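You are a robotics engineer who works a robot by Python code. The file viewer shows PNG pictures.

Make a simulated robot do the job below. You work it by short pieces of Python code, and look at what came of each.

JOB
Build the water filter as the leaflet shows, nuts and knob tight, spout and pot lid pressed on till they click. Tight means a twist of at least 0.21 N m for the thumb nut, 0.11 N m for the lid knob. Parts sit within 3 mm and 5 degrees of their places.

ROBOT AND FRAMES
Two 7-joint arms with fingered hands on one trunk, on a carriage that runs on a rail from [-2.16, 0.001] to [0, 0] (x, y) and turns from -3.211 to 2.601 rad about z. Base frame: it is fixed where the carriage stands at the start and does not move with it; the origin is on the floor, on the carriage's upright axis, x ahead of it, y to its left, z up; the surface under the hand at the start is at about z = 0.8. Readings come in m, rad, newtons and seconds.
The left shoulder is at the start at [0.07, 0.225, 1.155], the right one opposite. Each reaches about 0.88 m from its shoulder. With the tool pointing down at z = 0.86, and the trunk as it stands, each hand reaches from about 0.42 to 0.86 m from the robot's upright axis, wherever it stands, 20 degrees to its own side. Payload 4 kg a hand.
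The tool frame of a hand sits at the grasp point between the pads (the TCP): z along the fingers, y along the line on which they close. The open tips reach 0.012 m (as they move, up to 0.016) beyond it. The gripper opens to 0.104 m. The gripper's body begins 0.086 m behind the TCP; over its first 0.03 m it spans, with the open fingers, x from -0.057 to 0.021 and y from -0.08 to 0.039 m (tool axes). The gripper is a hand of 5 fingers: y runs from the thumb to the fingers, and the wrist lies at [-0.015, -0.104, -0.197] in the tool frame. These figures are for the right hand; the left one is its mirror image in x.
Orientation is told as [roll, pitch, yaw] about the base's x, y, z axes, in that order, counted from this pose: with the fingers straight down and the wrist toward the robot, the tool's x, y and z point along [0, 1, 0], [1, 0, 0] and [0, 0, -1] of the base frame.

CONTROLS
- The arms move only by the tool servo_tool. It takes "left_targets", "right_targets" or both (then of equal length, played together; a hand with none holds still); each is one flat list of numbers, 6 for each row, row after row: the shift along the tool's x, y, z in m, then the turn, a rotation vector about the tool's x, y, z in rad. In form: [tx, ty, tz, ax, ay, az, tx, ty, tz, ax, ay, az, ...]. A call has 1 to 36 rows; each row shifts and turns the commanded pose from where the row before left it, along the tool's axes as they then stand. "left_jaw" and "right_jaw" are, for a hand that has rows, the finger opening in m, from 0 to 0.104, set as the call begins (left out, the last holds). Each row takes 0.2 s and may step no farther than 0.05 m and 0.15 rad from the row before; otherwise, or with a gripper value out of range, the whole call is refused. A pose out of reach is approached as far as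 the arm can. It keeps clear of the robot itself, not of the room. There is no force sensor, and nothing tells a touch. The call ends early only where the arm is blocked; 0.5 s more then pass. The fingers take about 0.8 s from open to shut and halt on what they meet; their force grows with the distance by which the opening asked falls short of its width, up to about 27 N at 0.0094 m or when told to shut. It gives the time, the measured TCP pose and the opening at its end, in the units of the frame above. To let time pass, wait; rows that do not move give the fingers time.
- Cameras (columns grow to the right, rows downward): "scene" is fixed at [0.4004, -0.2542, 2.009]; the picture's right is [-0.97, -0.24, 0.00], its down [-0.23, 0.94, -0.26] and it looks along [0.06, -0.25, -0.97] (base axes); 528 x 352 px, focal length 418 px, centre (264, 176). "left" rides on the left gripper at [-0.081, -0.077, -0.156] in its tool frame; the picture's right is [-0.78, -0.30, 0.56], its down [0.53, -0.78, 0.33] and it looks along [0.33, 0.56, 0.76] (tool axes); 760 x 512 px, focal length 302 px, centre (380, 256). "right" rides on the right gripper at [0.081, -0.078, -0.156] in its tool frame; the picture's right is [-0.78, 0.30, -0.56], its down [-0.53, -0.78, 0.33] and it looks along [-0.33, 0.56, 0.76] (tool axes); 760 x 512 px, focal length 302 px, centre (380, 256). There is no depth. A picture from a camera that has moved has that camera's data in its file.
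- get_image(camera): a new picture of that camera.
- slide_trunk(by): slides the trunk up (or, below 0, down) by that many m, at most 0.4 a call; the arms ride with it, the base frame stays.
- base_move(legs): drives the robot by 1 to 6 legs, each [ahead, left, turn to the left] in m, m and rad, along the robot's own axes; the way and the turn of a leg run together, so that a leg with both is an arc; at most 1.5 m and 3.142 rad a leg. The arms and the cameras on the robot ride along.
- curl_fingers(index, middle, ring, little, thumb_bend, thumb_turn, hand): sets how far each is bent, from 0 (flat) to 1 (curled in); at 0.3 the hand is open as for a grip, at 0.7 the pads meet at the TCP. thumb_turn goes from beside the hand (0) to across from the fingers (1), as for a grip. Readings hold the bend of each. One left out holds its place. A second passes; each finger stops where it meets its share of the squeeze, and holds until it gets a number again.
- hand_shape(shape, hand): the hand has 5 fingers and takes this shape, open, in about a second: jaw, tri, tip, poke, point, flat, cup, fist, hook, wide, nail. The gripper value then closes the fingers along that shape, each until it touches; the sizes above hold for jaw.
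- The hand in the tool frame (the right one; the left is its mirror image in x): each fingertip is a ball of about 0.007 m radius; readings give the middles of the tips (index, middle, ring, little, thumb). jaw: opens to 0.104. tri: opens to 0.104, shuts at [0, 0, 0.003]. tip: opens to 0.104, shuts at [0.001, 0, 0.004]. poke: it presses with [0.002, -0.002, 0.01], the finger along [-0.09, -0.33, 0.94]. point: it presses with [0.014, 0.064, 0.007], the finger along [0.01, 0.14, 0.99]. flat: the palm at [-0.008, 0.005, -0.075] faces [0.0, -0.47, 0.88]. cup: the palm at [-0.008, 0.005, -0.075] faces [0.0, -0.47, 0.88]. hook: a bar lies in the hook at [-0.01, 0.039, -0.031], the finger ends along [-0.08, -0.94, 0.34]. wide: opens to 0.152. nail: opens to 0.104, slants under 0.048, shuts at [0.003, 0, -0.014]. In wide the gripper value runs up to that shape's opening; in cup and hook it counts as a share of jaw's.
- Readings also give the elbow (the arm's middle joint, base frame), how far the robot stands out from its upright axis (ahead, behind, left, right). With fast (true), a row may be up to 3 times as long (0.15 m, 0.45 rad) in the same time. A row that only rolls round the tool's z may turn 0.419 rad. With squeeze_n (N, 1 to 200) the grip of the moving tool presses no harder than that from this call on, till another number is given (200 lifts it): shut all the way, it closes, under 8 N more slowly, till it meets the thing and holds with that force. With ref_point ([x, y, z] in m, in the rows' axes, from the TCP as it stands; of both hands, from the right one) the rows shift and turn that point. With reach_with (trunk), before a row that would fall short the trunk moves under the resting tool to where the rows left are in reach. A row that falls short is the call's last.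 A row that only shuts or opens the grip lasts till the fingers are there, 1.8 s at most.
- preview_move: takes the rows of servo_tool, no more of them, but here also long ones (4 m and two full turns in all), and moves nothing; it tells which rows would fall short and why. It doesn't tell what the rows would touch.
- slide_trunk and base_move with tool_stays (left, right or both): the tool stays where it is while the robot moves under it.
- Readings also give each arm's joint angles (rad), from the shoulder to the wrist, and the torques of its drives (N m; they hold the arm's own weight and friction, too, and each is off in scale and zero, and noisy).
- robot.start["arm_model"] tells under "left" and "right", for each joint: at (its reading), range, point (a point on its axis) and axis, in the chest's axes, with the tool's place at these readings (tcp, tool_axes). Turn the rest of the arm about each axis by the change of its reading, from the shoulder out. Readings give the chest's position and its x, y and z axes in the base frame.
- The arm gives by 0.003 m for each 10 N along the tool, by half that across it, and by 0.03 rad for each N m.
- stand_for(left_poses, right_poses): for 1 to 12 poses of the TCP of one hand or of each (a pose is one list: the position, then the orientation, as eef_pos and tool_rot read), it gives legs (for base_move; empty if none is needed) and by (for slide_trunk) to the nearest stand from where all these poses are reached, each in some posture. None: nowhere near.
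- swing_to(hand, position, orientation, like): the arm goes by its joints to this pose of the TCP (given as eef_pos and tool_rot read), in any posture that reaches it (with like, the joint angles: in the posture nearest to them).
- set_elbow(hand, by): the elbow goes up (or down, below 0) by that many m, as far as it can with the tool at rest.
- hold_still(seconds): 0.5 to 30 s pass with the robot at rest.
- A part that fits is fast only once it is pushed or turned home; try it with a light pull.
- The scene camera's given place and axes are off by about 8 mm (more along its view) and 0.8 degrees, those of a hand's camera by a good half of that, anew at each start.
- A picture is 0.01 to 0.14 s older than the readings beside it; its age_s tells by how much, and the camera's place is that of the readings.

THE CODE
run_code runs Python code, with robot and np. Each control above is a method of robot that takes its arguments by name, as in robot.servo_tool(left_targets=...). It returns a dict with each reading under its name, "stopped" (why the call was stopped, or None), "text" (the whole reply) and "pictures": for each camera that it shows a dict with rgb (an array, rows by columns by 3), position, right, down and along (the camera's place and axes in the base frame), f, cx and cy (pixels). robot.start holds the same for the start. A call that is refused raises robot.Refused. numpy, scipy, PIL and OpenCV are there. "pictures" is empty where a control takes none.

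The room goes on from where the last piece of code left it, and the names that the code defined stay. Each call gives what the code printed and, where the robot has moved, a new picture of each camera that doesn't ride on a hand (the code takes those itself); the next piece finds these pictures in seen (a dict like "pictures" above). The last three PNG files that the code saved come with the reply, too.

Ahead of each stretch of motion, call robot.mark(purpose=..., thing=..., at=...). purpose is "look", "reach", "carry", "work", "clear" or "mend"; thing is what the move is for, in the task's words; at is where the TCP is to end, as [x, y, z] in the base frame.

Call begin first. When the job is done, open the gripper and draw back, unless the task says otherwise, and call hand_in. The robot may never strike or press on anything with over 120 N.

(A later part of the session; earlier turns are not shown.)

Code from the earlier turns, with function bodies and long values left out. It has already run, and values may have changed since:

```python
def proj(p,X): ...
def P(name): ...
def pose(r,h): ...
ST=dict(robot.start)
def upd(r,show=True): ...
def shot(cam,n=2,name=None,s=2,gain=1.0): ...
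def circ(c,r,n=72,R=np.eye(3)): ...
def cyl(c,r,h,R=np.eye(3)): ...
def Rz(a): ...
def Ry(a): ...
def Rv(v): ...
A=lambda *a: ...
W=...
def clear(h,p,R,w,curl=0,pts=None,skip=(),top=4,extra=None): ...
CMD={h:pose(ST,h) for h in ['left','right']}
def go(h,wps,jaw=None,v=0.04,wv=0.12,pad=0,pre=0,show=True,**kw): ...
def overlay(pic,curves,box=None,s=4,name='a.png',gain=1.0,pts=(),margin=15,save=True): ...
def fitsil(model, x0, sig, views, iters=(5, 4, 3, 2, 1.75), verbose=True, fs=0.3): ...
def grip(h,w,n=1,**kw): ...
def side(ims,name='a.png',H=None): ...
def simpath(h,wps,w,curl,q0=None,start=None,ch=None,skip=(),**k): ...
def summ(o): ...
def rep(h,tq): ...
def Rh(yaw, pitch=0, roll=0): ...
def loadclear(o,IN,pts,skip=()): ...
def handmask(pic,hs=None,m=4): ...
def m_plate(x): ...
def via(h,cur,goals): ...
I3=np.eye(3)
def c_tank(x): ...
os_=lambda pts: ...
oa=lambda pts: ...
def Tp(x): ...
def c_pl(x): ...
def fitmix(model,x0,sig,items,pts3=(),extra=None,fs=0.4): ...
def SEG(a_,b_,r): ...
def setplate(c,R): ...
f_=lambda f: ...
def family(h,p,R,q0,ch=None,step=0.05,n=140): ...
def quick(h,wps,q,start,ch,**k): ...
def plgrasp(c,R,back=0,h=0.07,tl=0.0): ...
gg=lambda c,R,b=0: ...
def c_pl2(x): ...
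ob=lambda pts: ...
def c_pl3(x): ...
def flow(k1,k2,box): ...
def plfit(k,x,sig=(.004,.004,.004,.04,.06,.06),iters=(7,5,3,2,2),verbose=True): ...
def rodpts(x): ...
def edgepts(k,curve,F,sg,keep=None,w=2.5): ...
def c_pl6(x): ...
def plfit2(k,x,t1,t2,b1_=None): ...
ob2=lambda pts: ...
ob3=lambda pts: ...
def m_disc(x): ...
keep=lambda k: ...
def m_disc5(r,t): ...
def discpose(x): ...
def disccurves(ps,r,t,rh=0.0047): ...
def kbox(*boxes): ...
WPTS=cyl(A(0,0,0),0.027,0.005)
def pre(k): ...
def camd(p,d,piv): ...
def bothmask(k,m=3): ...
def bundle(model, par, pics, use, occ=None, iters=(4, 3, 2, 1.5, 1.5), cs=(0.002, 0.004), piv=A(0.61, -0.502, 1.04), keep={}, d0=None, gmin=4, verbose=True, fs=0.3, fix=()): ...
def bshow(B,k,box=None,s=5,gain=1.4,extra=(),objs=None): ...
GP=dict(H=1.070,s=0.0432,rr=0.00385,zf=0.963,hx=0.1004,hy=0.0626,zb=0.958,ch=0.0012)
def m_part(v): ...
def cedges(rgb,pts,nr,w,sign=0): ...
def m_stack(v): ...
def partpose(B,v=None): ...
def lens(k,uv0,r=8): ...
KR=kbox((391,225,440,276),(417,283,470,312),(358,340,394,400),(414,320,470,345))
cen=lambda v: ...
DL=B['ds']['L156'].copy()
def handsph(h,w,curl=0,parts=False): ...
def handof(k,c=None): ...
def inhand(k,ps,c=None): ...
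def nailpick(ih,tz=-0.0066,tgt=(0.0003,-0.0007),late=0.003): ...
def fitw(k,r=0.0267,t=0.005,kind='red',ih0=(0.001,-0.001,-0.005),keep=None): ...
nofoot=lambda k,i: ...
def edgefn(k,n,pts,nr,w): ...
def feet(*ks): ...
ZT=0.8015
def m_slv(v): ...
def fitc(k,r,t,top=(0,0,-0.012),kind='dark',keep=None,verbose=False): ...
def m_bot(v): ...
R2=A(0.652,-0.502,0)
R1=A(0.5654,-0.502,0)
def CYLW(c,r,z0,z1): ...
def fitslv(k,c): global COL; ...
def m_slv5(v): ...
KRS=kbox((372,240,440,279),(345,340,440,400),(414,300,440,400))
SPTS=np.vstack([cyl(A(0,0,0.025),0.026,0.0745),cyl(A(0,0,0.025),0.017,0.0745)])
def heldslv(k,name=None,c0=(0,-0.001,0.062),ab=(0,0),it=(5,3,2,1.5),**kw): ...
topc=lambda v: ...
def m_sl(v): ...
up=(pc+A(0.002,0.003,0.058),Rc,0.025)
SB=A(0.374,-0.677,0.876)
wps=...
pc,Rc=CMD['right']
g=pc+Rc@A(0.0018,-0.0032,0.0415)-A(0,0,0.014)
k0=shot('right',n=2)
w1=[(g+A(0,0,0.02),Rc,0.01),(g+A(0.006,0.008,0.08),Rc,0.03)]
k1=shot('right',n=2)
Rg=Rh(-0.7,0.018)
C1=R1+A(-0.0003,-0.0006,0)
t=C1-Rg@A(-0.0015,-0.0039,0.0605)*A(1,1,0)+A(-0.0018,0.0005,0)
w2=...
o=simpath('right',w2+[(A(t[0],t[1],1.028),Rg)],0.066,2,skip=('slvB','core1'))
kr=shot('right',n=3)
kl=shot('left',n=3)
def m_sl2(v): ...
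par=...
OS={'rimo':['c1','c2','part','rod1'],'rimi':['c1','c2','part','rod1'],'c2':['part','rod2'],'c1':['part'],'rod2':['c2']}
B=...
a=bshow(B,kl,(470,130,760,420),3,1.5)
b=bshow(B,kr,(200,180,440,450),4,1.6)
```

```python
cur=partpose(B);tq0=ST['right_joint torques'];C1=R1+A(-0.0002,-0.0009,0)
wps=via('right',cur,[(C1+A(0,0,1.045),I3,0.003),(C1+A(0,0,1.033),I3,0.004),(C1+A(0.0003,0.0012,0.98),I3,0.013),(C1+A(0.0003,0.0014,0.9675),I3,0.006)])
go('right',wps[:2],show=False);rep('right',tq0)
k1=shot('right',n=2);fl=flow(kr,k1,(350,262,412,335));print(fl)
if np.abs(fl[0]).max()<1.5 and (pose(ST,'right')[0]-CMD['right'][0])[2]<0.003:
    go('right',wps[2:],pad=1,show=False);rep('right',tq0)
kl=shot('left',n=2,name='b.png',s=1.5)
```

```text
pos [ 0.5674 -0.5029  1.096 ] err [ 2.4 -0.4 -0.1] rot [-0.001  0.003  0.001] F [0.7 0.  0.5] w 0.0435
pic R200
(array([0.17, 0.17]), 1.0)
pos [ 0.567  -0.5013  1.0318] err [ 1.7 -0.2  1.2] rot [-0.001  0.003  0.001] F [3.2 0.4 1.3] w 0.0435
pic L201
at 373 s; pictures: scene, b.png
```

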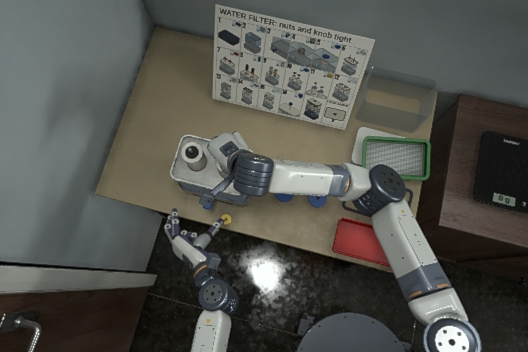

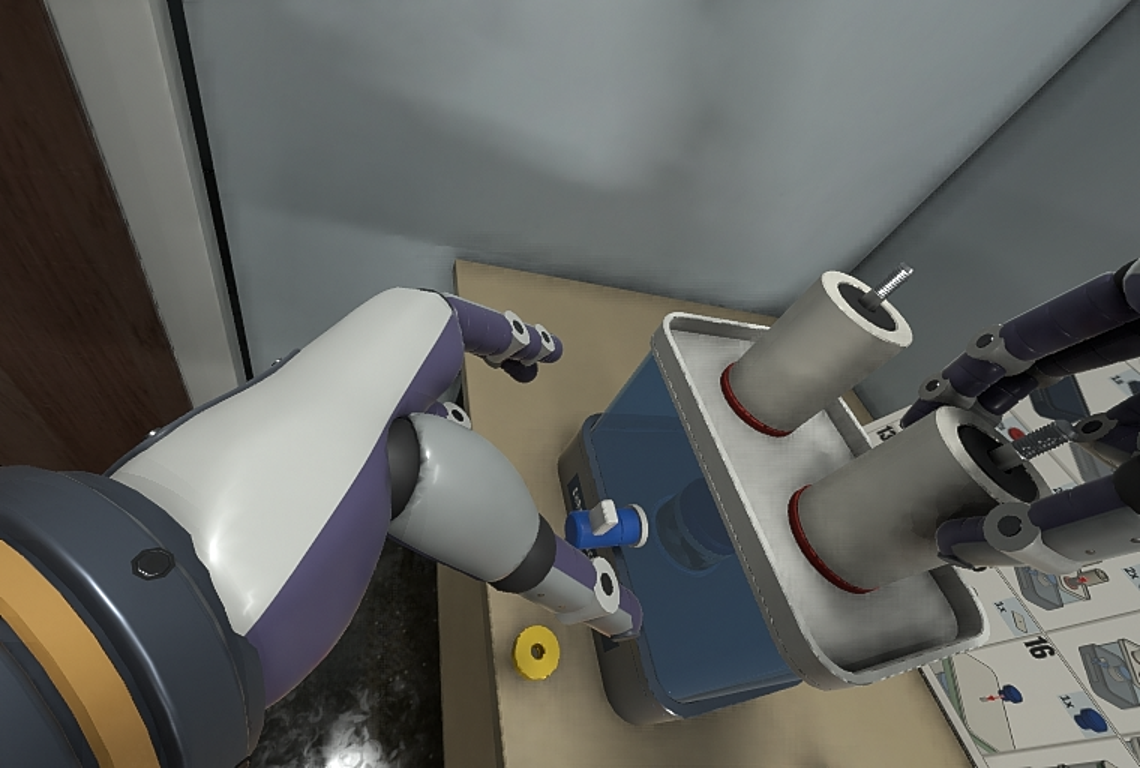

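```python
CP=[]
for c0,ks in [((0.412,-0.510),['R144','R165','R181']),((0.3146,-0.5185),['R161'])]:
    for k in ks:
        try:x=fitsil(m_disc,[c0[0],c0[1],ZT,0.027,0.007],[0.005,0.005,0,0.001,0.003],[(k,'blue',0,handmask(k))])
        except Exception as e:print(e)
ims=[overlay('R144',[],box=(335,250,400,315),s=12,gain=2,save=False),overlay('R161',[],box=(480,375,560,470),s=9,gain=2,save=False),overlay('R185',[],box=(125,450,215,512),s=9,gain=2,save=False)]
side(ims,'a.png',700)
W['core1']=CYLW(R1,0.027,0.9675,1.043)
pc,Rc=CMD['right'];up=(pc+A(0.0,0.0,0.06),Rc,0.025);KA=A(0.412,-0.510,ZT);Rg=Rh(-0.65,0)
wps=[(A(0.49,-0.51,1.09),Rg),(A(0.42,-0.51,1.02),Rg),(KA+A(-0.002,0,0.045),Rg)]
o=simpath('right',[up]+wps+[(KA+A(0,0,0.0),Rg)],0.066,2,skip=('table',));summ(o);print([t[5] for t in o]);print(clear('right',KA+A(-0.002,0,0.045),Rg,0.104,4),clear('right',KA,Rg,0.058,4))
```

```text
fit [ 0.4151 -0.5135  0.8015  0.0265  0.0045] 
 sd [0.0002 0.0003 0.     0.0002 0.0007] n/med [(122, 0.05)]
fit [ 0.4126 -0.5112  0.8015  0.0272  0.0036] 
 sd [0.0002 0.0002 0.     0.0002 0.0009] n/med [(157, 0.1)]
fit [ 0.4122 -0.5104  0.8015  0.0272  0.0035] 
 sd [0.0002 0.0002 0.     0.0002 0.0011] n/med [(143, 0.07)]
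fit [ 0.3156 -0.5183  0.8015  0.0261  0.0061] 
 sd [0.0002 0.0003 0.     0.0002 0.0004] n/med [(117, 0.13)]
n 15 min clear (7, 'index', 'core1') maxerr 0.0 max dq 0.13 q4max 2.07 end q [ 0.71  1.36 -1.05  1.99  0.65 -1.1   1.3 ] el [ 0.03 -0.57  1.07] min el z 1.074
[(7, 'index', 'core1'), (20, 'thumb', 'core1'), (34, 'thumb', 'rod1'), (19, 'index', 'rod1'), (40, 'index', 'rod1'), (38, 'index', 'core1'), (53, 'index', 'core1'), (59, 'index', 'plate'), (46, 'index', 'plate'), (43, 'index', 'plate'), (45, 'index', 'plate'), (52, 'index', 'tank'), (26, 'middle', 'knob'), (16, 'middle', 'knob'), (13, 'middle', 'knob')]
[(29, 'index', 'knob'), (34, 'index', 'table'), (34, 'thumb', 'table'), (41, 'index', 'base')] [(-2, 'index', 'table'), (-2, 'thumb', 'table'), (23, 'little', 'table'), (23, 'middle', 'table')]
at 373 s; pictures: a.png
```

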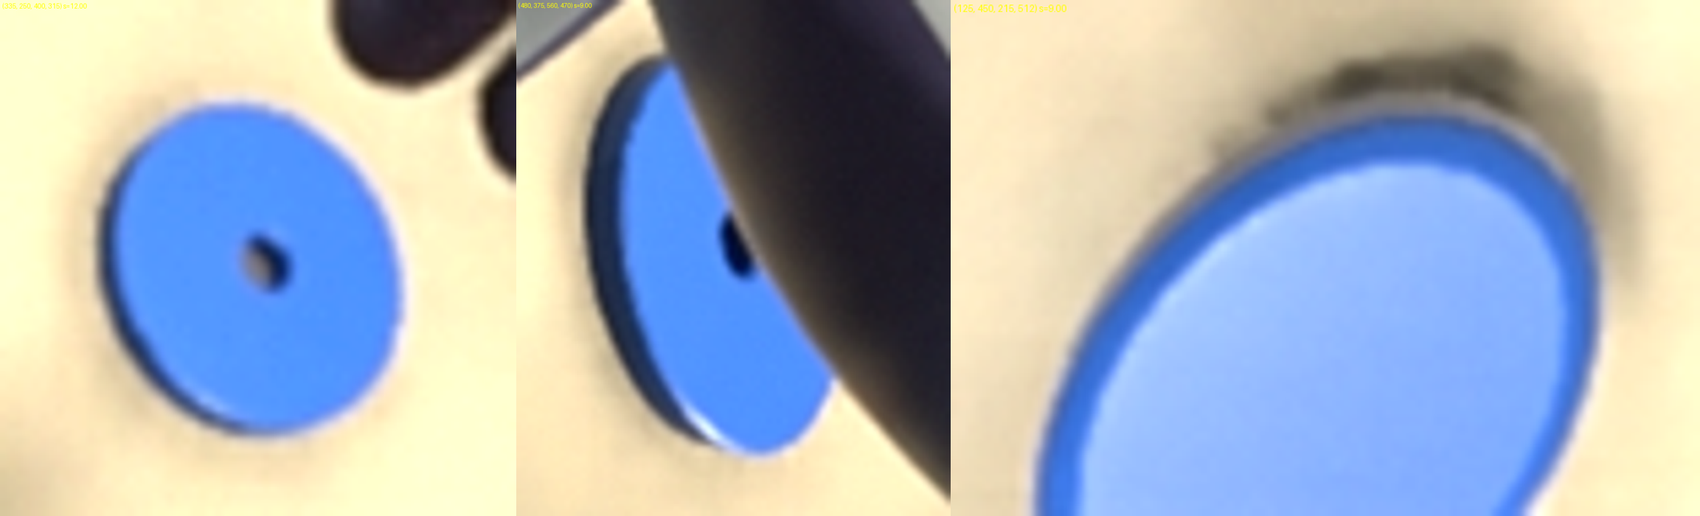

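```python
robot.mark(purpose='clear',thing='second white sleeve',at=[float(v) for v in up[0]])
go('right',[up],jaw=0.066,pre=2,show=False)
robot.mark(purpose='reach',thing='blue cap',at=[0.412,-0.510,0.80])
wps[-1]=(KA+A(-0.0015,0,0.035),Rg)
go('right',wps,show=False)
r=upd(robot.hand_shape(shape='nail',hand='right'),False)
kr=shot('right',n=3,name='c.png',s=1.5);kl=shot('left',n=2,name='b.png',s=1.2)
x=fitsil(m_disc,[KA[0],KA[1],ZT,0.027,0.005],[0.005,0.005,0,0.001,0.002],[(kr,'blue')]);print(inhand(kr,(A(x[0],x[1],x[2]),I3))[0])
overlay(kr,disccurves((A(x[0],x[1],x[2]+0.003),I3),x[3],0.006),gain=2,name='a.png')
```

```text
pic R202
pic L203
fit [ 0.4129 -0.5116  0.8015  0.027   0.0044] 
 sd [0.0001 0.0002 0.     0.0001 0.0004] n/med [(200, 0.15)]
[-0.0022  0.0013  0.0348]
at 378 s; pictures: scene, c.png, b.png, a.png
```

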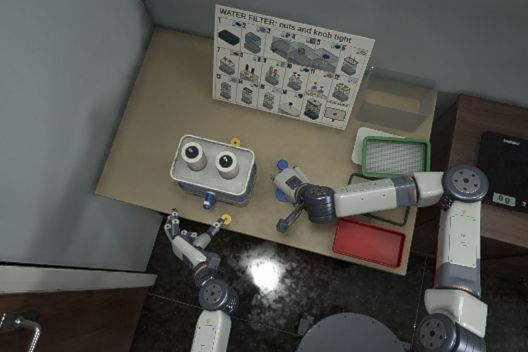

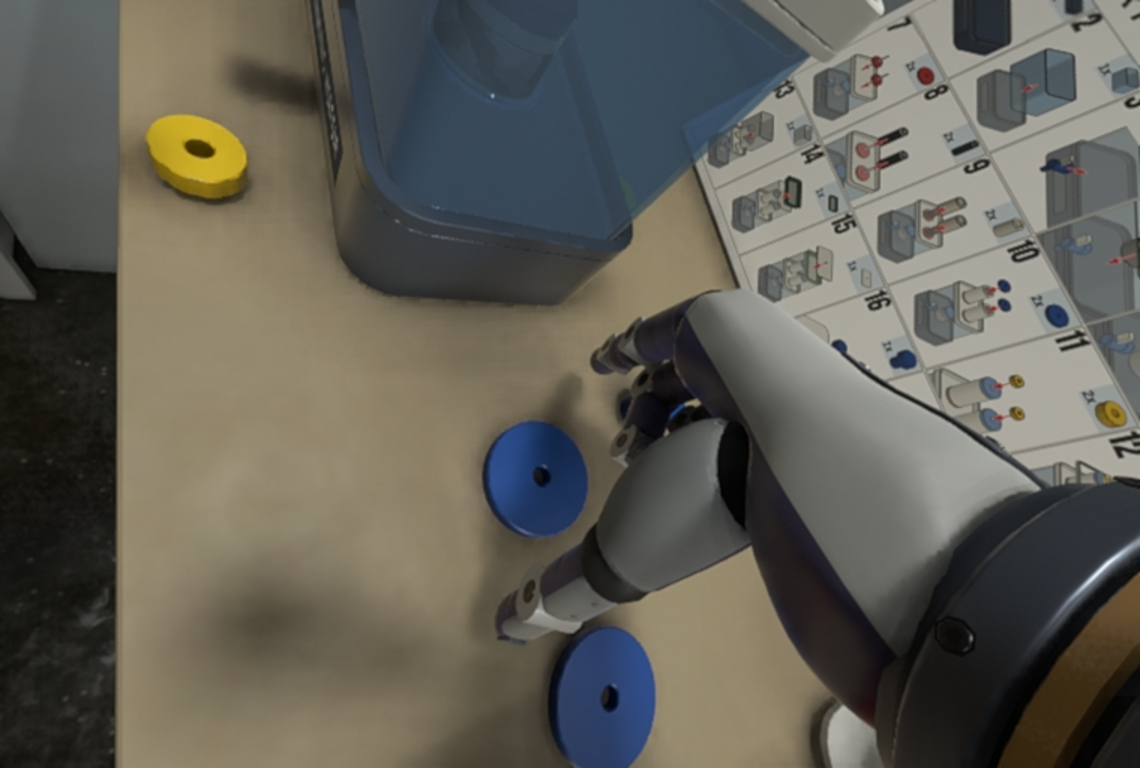

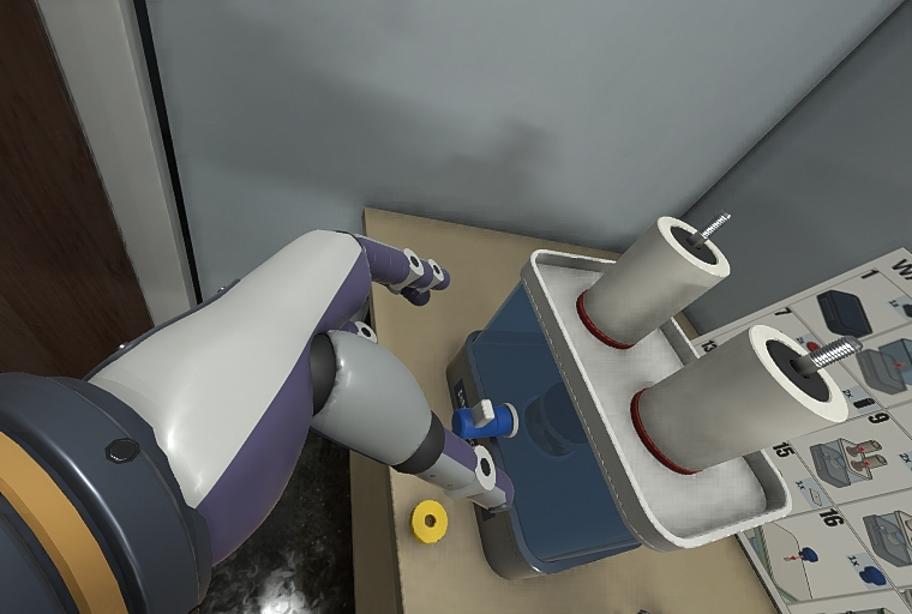

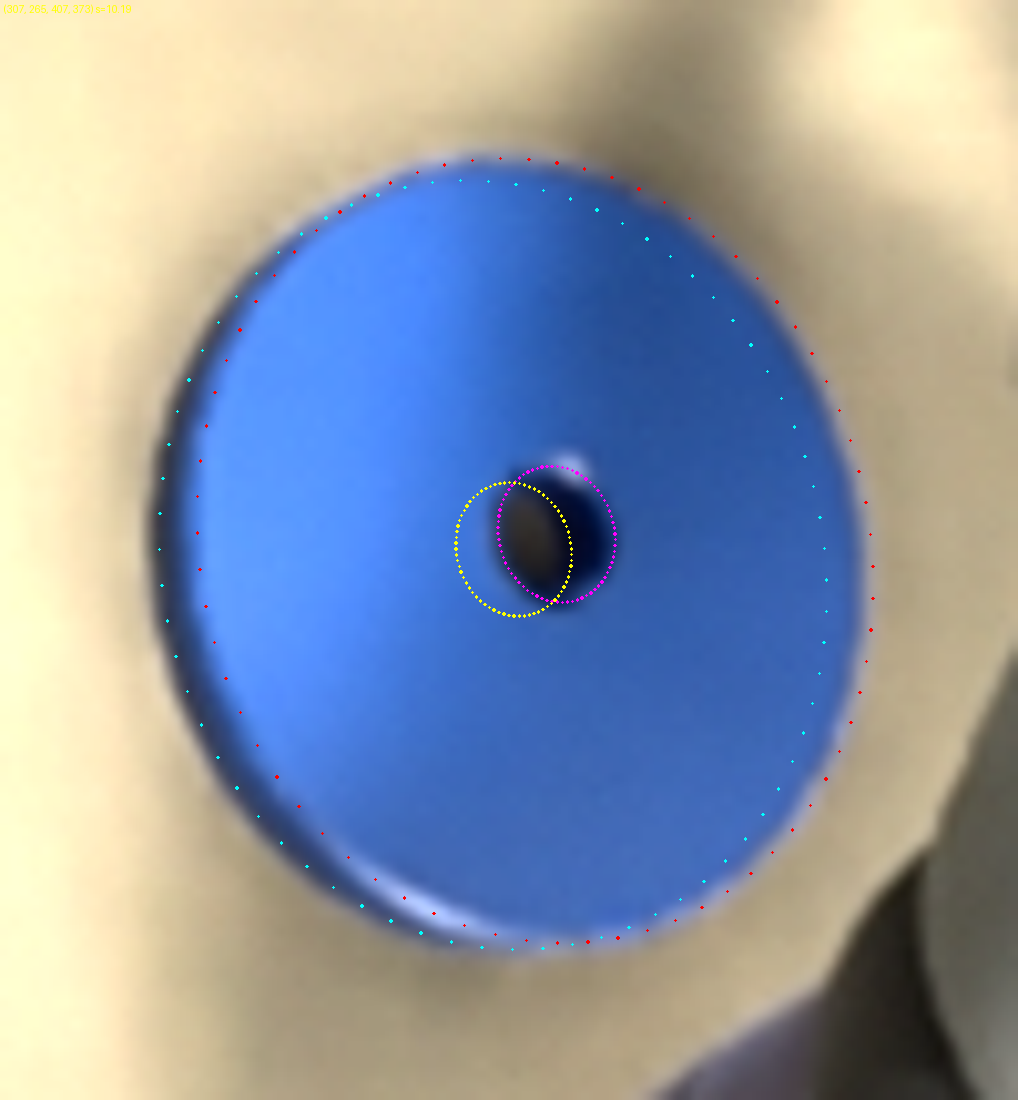

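```python
def nailpick(ih,tz=-0.0066,tgt=(0.0003,-0.0007),late=0.003,jaw=None):
    pc,Rc=CMD['right'];tq0=ST['right_joint torques'];d=Rc@A(ih[0]-tgt[0],ih[1]-tgt[1],0);dz=ih[2]-tz
    go('right',[(pc+d-A(0,0,dz-0.012),Rc,0.010),(pc+d-A(0,0,dz-late),Rc,0.005)],jaw=jaw,show=False);rep('right',tq0)
    go('right',[(pc+d-A(0,0,dz),Rc,late/2+1e-5)],jaw=0.0,pad=2,squeeze_n=5,show=False);rep('right',tq0);print(ST['right_fingertips'][0],ST['right_fingertips'][4])
nailpick(A(-0.0016,0.0008,0.0328),jaw=0.060)
k0=shot('right',n=2);x=fitw(k0,0.027,0.006,'blue')
robot.mark(purpose='carry',thing='blue cap',at=[0.652,-0.502,1.04])
pc,Rc=CMD['right']
go('right',[(pc+A(0,0,0.016),Rc,0.008),(pc+A(0.002,0,0.045),Rc,0.015)],show=False)
k1=shot('right',n=2);x=fitw(k1,0.027,0.006,'blue');print(ST['right_gripper_width'])
side([overlay(k,[],box=(320,230,470,390),s=5,gain=1.8,save=False) for k in(k0,k1)],'a.png')
```

```text
pos [ 0.4138 -0.5122  0.8031] err [3.3 0.2 3. ] rot [ 0.002 -0.003 -0.001] F [-0.8  0.2  5.2] w 0.0597
pos [ 0.4114 -0.512   0.7974] err [0.9 0.4 0.3] rot [ 0.    -0.001 -0.001] F [ 0.2 -0.8  1.1] w 0.0503
[0.001, 0.0306, -0.013] [0.0008, -0.0321, -0.0134]
pic R204
R204 [ 0.4138 -0.5118  0.8029 -0.006  -0.01  ] in hand [ 0.0005 -0.0001 -0.0059] [ 0.001 -0.009 -1.   ]
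pic R205
R205 [ 0.4157 -0.5126  0.8465 -0.0394  0.0322] in hand [ 0.0002  0.0004 -0.0049] [ 0.047  0.002 -0.999]
0.05
at 382 s; pictures: scene, a.png
```

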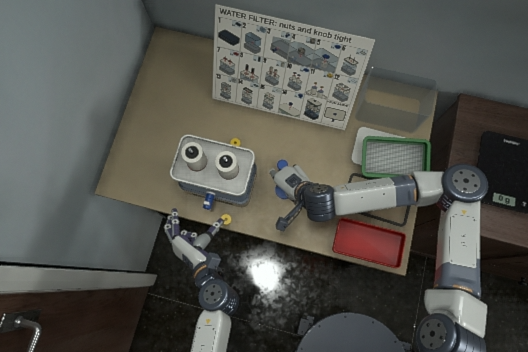

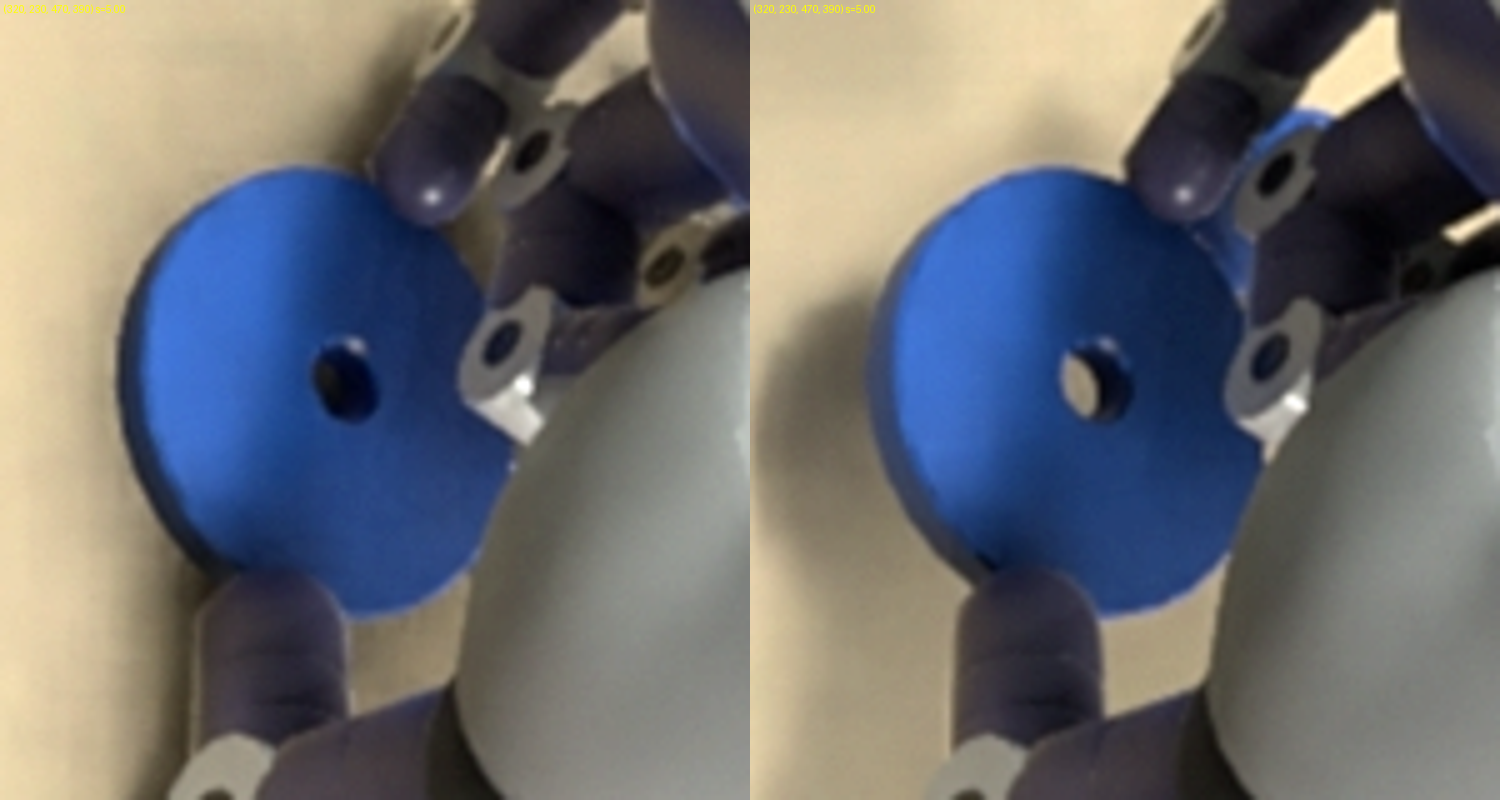

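```python
Rg=Rh(-0.62,0)
wps=[(A(0.425,-0.51,0.94),Rg,0.033),(A(0.44,-0.508,1.035),Rg),(A(0.485,-0.505,1.088),Rg),(A(0.625,-0.502,1.088),Rg),(A(0.650,-0.5018,1.074),Rg,0.015)]
o=simpath('right',wps,0.05,4);summ(o);print(loadclear(o,(A(0,0,-0.005),I3),WPTS,skip=('table',)))
go('right',wps,pad=1)
kr=shot('right',n=3);kl=shot('left',n=3)
def m_cap(v):
    o=m_stack(v);o['part']=cyl(A(v['x'],v['y'],v['z']),v['r'],v['t'],Rv(A(v['a'],v['b'],0)))
    for i,c in((1,R1),(2,R2)):
        o[f'c{i}']=cyl(c+A(v[f'c{i}x'],v[f'c{i}y'],0.968+0.0372),0.0261,0.0745)
        o[f'rod{i}']=np.vstack([circ(c+A(0,0,1.045),GP['rr'],24),circ(c+A(0,0,GP['H']-GP['ch']),GP['rr'],24),circ(c+A(0,0,GP['H']),GP['rr']-GP['ch']*0.7,24)])
    return o
def rodtop(k,i):return lambda uv,nr:np.linalg.norm(uv-proj(P(k),(R1,R2)[i-1]+A(0,0,1.045)),axis=1)>0.55*np.linalg.norm(np.diff(proj(P(k),(R1,R2)[i-1]+np.array([[0,0,1.045],[0,0,1.066]])),axis=0))
def rodtops(*ks):return {(k,f'rod{i}'):rodtop(k,i) for k in ks for i in(1,2)}
COL={'part':'blue'}
par=dict(x=(0.652,0.003),y=(-0.502,0.003),z=(1.078,0.003),a=(0,0.1),b=(0,0.1),r=(0.027,0.0002),t=(0.006,0.0003),c1x=(0,0.001),c1y=(0,0.001),c2x=(0,0.001),c2y=(0,0.001))
OS={'rimo':['c1','c2','part','rod1','rod2'],'rimi':['c1','c2','part','rod1','rod2'],'c2':['part','rod2'],'c1':['part','rod1'],'rod2':['part'],'rod1':['part']}
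al2=['rimo','rimi','c1','c2','rod1','rod2','part']
B=bundle(m_cap,par,[kl,kr],{kl:al2,kr:al2},OS,iters=(7,4,3,1.5,1.25),keep={(kr,'part'):KR,(kl,'part'):kbox((603,100,622,150),(636,150,700,195)),**rodtops(kl,kr)},nomask=[(kr,'part'),(kl,'part')],d0={kl:DL})
ps=partpose(B);v=B['v']
a=bshow(B,kl,(535,120,675,240),7,1.8,disccurves(ps,v['r'],v['t'])[2:]);b=bshow(B,kr,(210,250,440,512),4,1.6,disccurves(ps,v['r'],v['t'])[2:])
side([a,b],'a.png',900)
```

```text
n 14 min clear (23, 'index', 'rod2') maxerr 0.0 max dq 0.17 q4max 2.05 end q [ 1.51  0.63 -0.93  1.06  0.78 -1.56  0.65] el [ 0.27 -0.47  1.13] min el z 1.07
(17, 'rod2', 12)
right t 385.4 pos [ 0.6528 -0.5022  1.0727] err mm [ 2.8 -0.4 -1.3] rot err [-0.003 -0.001  0.001] w 0.0313 
  q [1.449, 0.579, -0.796, 1.047, 0.665, -1.587, 0.597] el [0.2788, -0.4632, 1.1158] chest z 1.1376 
  tq [19.49, 1.97, 3.99, 4.44, -0.37, 0.84, 0.09]
pic R206
pic L207
x=0.6564±0.0006  y=-0.5003±0.0007  z=1.0783±0.0004  a=0.1017±0.0186  b=-0.2254±0.0196  r=0.0270±0.0003  t=0.0060±0.0006  c1x=0.0001±0.0001  c1y=0.0004±0.0001  c2x=-0.0012±0.0001  c2y=0.0008±0.0002
{'L207': [0.5, 0.4, -0.6, 1.6, -0.3, -1.2], 'R206': [2.8, -1.3, -0.7, 2.2, 0.7, 0.2]} [('L207', 'rimo', 148, 0.15), ('L207', 'rimi', 141, 0.28), ('L207', 'c1', 133, 0.2), ('L207', 'c2', 125, 0.13), ('L207', 'rod1', 48, 0.36), ('L207', 'rod2', 20, 0.27), ('L207', 'part', 16, 0.23), ('R206', 'rimo', 87, 0.15), ('R206', 'rimi', 92, 0.18), ('R206', 'c1', 108, 0.1), ('R206', 'c2', 62, 0.38), ('R206', 'rod1', 8, 0.3), ('R206', 'part', 24, 0.32)]
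at 386 s; pictures: scene, a.png
```

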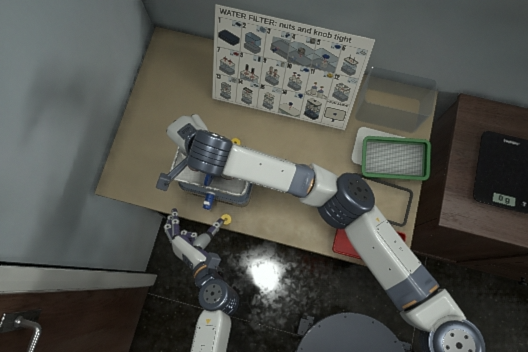

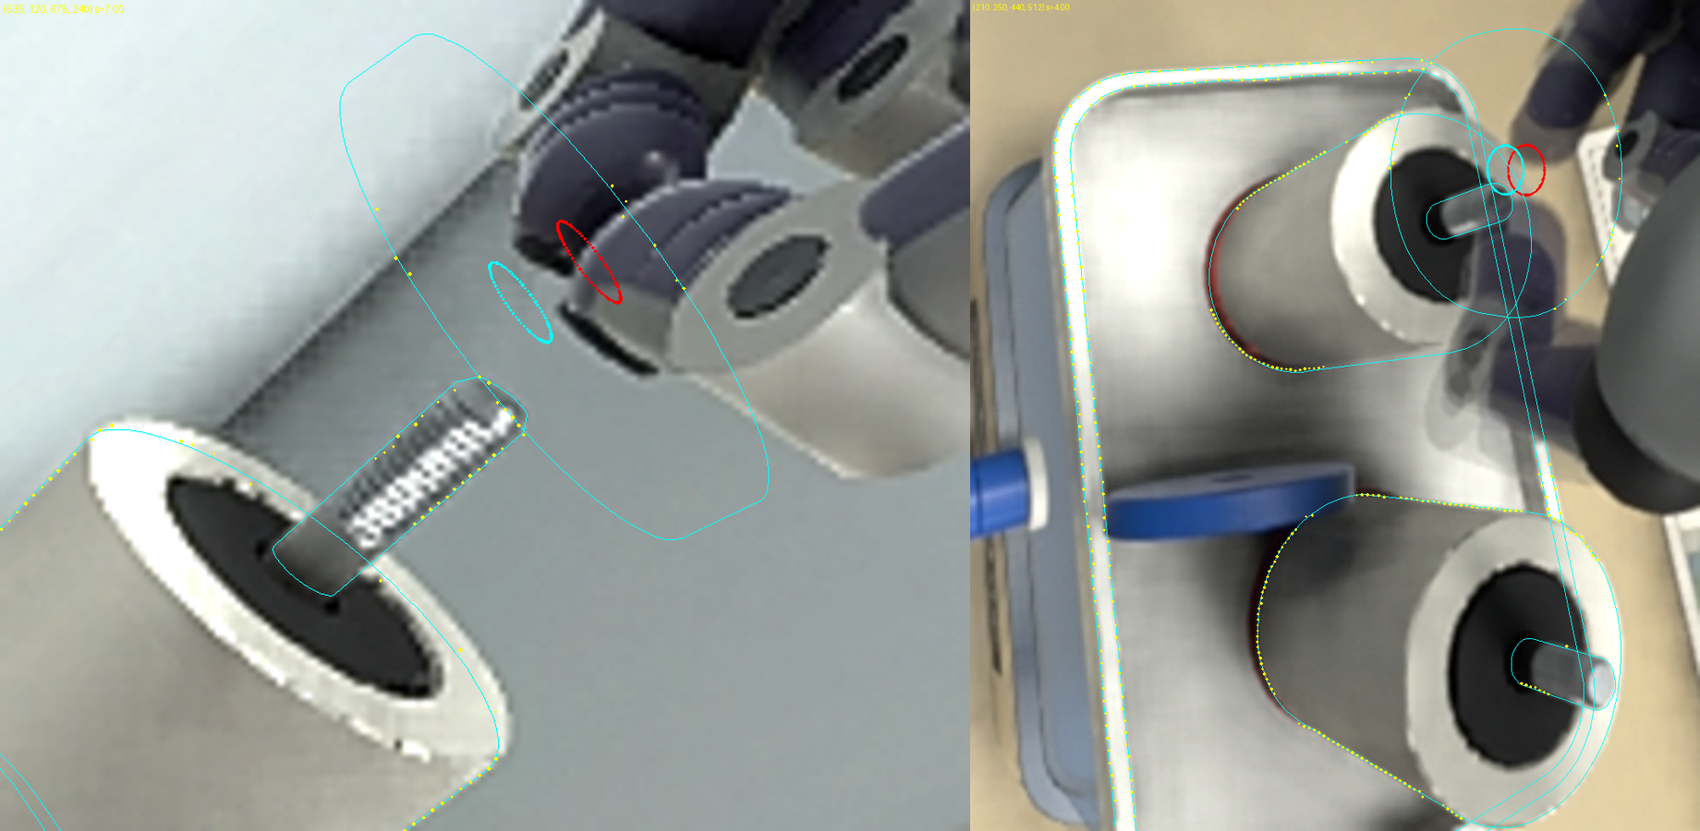

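```python
kr=shot('right',n=3,name='c.png',s=2);kl=shot('left',n=3,name='b.png',s=2)
```

```text
pic R208
pic L209
at 386 s; pictures: c.png, b.png
```

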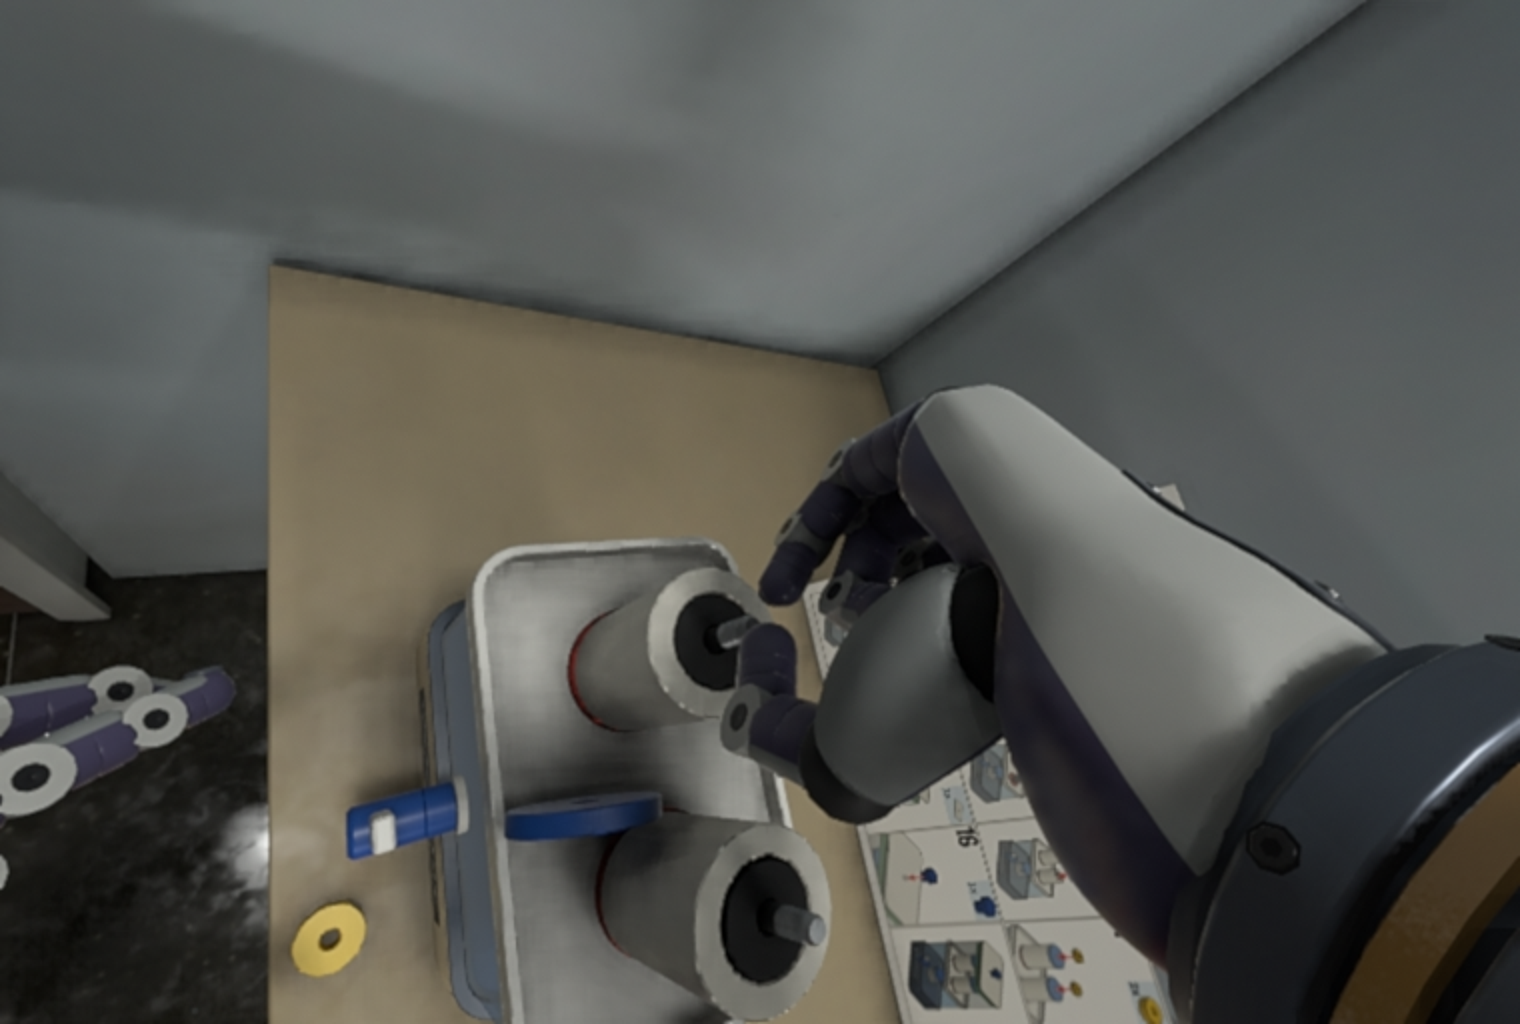

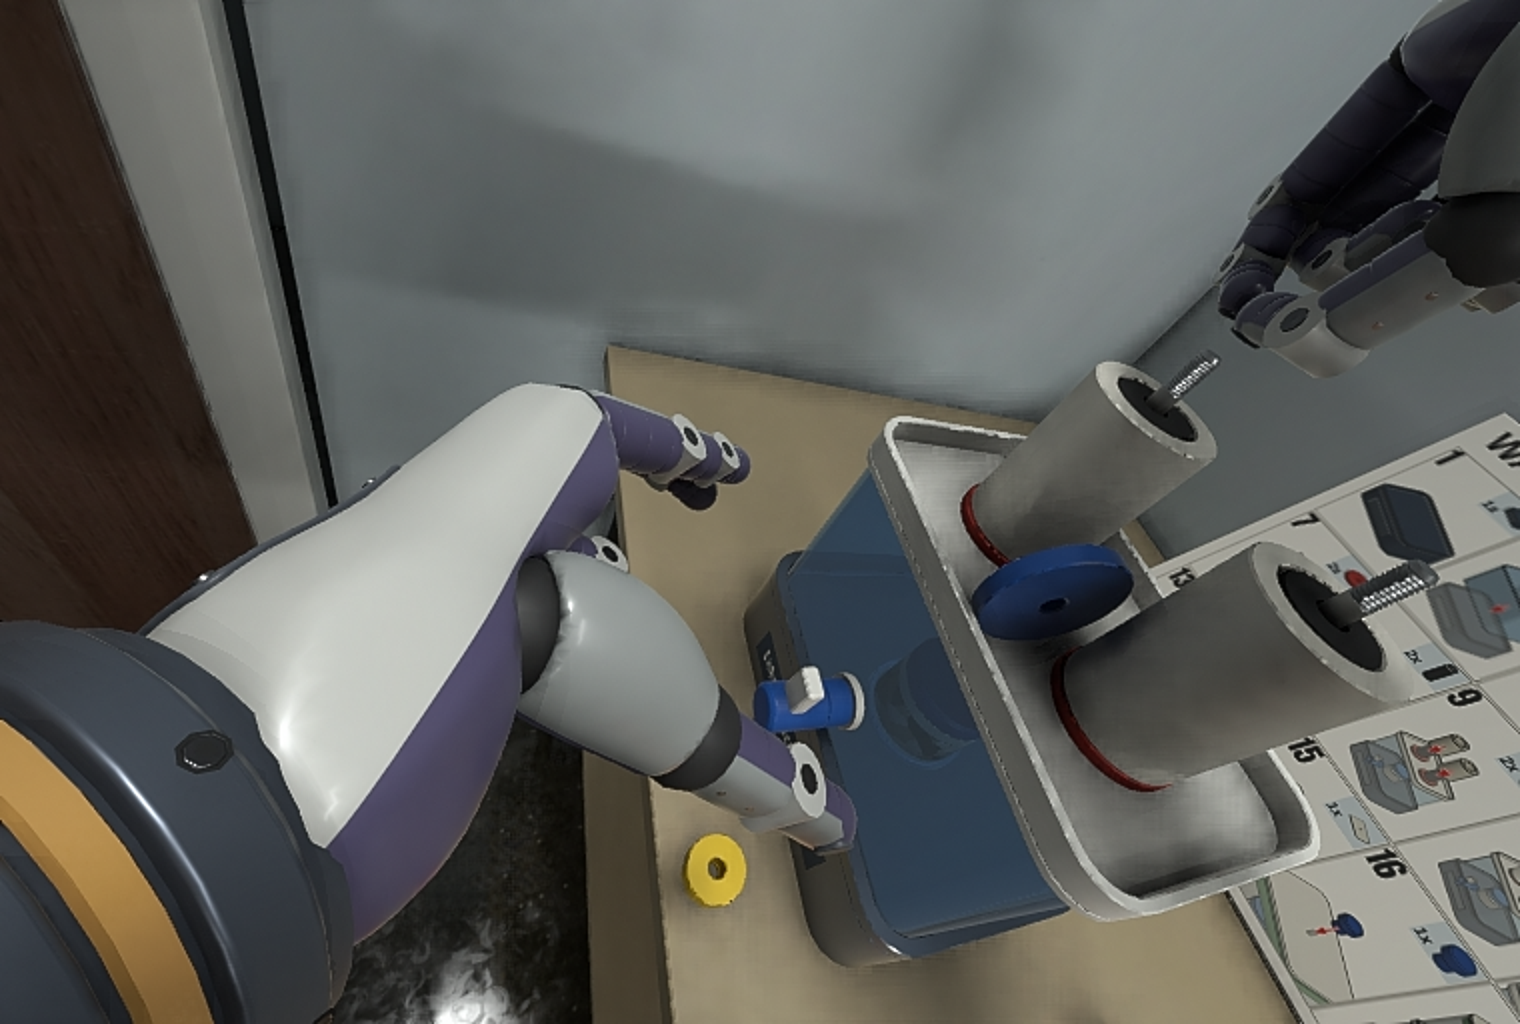

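```python
def m_cap0(v):
    o=m_cap(v);o['part']=cyl(A(v['x'],v['y'],v['z']),v['r'],v['t'],Rz(v['a'])@Ry(np.pi/2+v['b']));return o
COL={'part':'blue'}
par=dict(x=(0.605,0.004),y=(-0.468,0.004),z=(0.990,0.002),a=(0,0.15),b=(0,0.05),r=(0.027,0.0002),t=(0.006,0.0005),c1x=(0,0.001),c1y=(0,0.001),c2x=(0,0.001),c2y=(0,0.001))
B=bundle(m_cap0,par,[kl,kr],{kl:al2,kr:al2},OS,iters=(12,8,5,3,1.5,1.25),keep=rodtops(kl,kr),d0={kl:DL})
a=bshow(B,kl,(470,250,590,345),8,2.2);b=bshow(B,kr,(240,375,350,440),9,2.2)
side([a,b],'a.png',800)
side([overlay(kl,[],box=(475,260,580,330),s=10,gain=3,save=False),overlay(kr,[],box=(245,385,340,430),s=12,gain=3,save=False)],'b.png',700)
```

```text
x=0.6016±0.0001  y=-0.4641±0.0002  z=0.9917±0.0002  a=-0.1733±0.0043  b=0.0264±0.0038  r=0.0266±0.0001  t=0.0054±0.0002  c1x=0.0001±0.0001  c1y=0.0005±0.0001  c2x=-0.0012±0.0001  c2y=0.0008±0.0002
{'L209': [0.5, 0.4, -0.6, 1.6, -0.4, -1.0], 'R208': [2.6, -1.5, -0.7, 4.7, -0.4, 0.3]} [('L209', 'rimo', 149, 0.16), ('L209', 'rimi', 135, 0.31), ('L209', 'c1', 126, 0.19), ('L209', 'c2', 119, 0.13), ('L209', 'rod1', 48, 0.34), ('L209', 'rod2', 28, 0.22), ('L209', 'part', 128, 0.15), ('R208', 'rimo', 91, 0.12), ('R208', 'rimi', 94, 0.19), ('R208', 'c1', 107, 0.11), ('R208', 'c2', 70, 0.34), ('R208', 'rod1', 8, 0.15), ('R208', 'rod2', 15, 0.25), ('R208', 'part', 79, 0.26)]
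at 386 s; pictures: a.png, b.png
```

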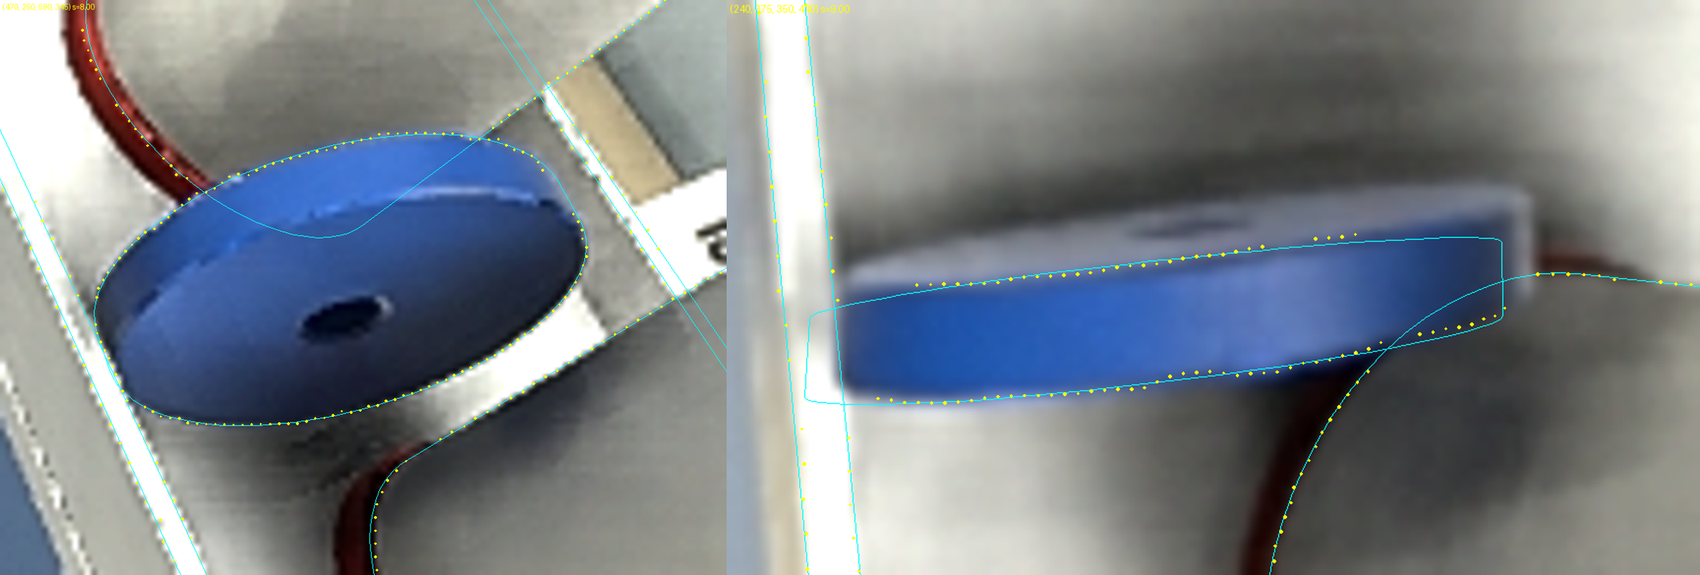

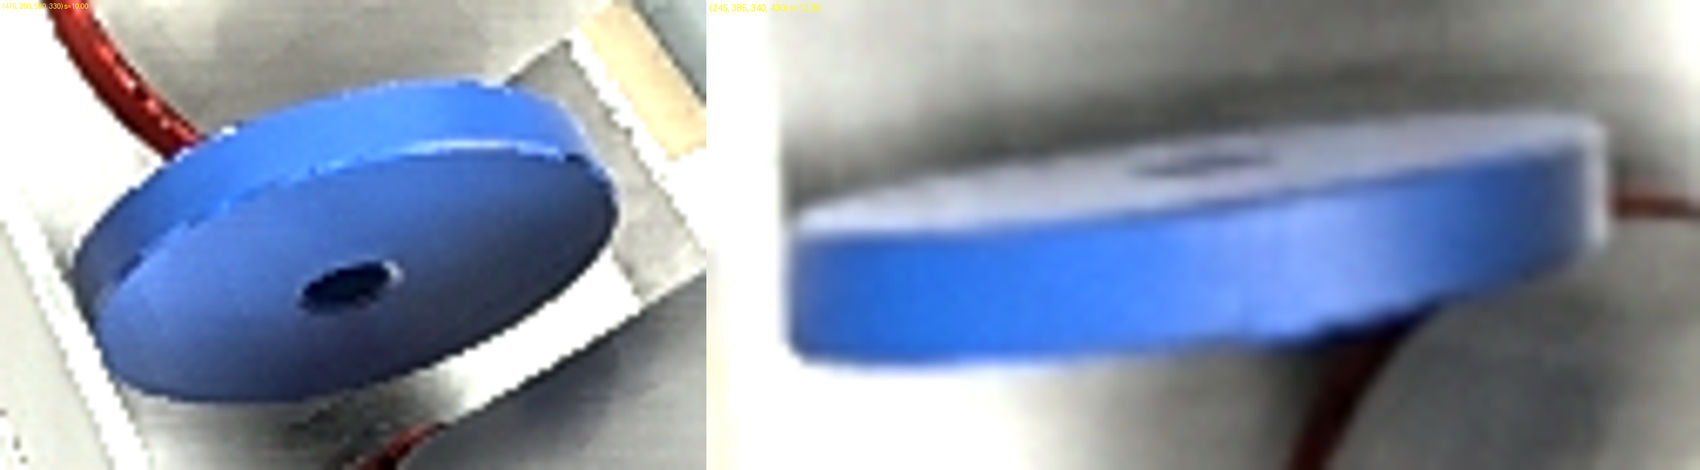

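```python
COL={}
par.update(x=(0.6035,0.002),y=(-0.4675,0.002),z=(0.9896,0.0005),a=(-0.14,0.1),b=(0,0.01),t=(0.006,0.0002),r=(0.027,0.0001))
B=bundle(m_cap0,par,[kl,kr],{kl:al2,kr:al2},OS,iters=(3,2,1.5,1.25),keep=rodtops(kl,kr),d0={kl:B['ds'][kl],kr:B['ds'][kr]},nomask=[(kr,'part')])
a=bshow(B,kl,(470,250,590,345),8,2.2);b=bshow(B,kr,(240,375,350,440),9,2.2)
side([a,b],'a.png',800)
print(pose(ST,'left'),ST['left_joint angles'],ST['left_fingertips'])
```

```text
x=0.6031±0.0001  y=-0.4672±0.0002  z=0.9893±0.0002  a=-0.1414±0.0032  b=-0.0057±0.0035  r=0.0269±0.0001  t=0.0074±0.0001  c1x=0.0001±0.0001  c1y=0.0004±0.0001  c2x=-0.0002±0.0001  c2y=-0.0011±0.0001
{'L209': [0.6, 0.3, -0.7, 1.9, 0.1, -1.4], 'R208': [2.7, -1.4, -0.9, 2.8, 0.6, 0.4]} [('L209', 'rimo', 148, 0.13), ('L209', 'rimi', 135, 0.28), ('L209', 'c1', 138, 0.2), ('L209', 'c2', 117, 0.22), ('L209', 'rod1', 49, 0.42), ('L209', 'rod2', 30, 0.27), ('L209', 'part', 132, 0.22), ('R208', 'rimo', 90, 0.13), ('R208', 'rimi', 93, 0.19), ('R208', 'c1', 105, 0.11), ('R208', 'c2', 131, 0.15), ('R208', 'rod1', 9, 0.31), ('R208', 'rod2', 16, 0.29), ('R208', 'part', 119, 0.17)]
(array([ 0.6054, -0.3611,  0.9704]), array([[-0.0638,  0.9962,  0.0591],
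       [ 0.525 ,  0.0839, -0.847 ],
       [-0.8487, -0.023 , -0.5283]])) [1.639, -0.045, -1.908, 1.262, 0.525, -0.66, 2.716] [[-0.0086, 0.0594, 0.003], [0.0095, 0.0591, 0.0036], [0.0246, -0.0067, -0.0561], [0.0375, -0.008, -0.0625], [-0.0002, -0.0599, 0.0021]]
at 386 s; pictures: a.png
```

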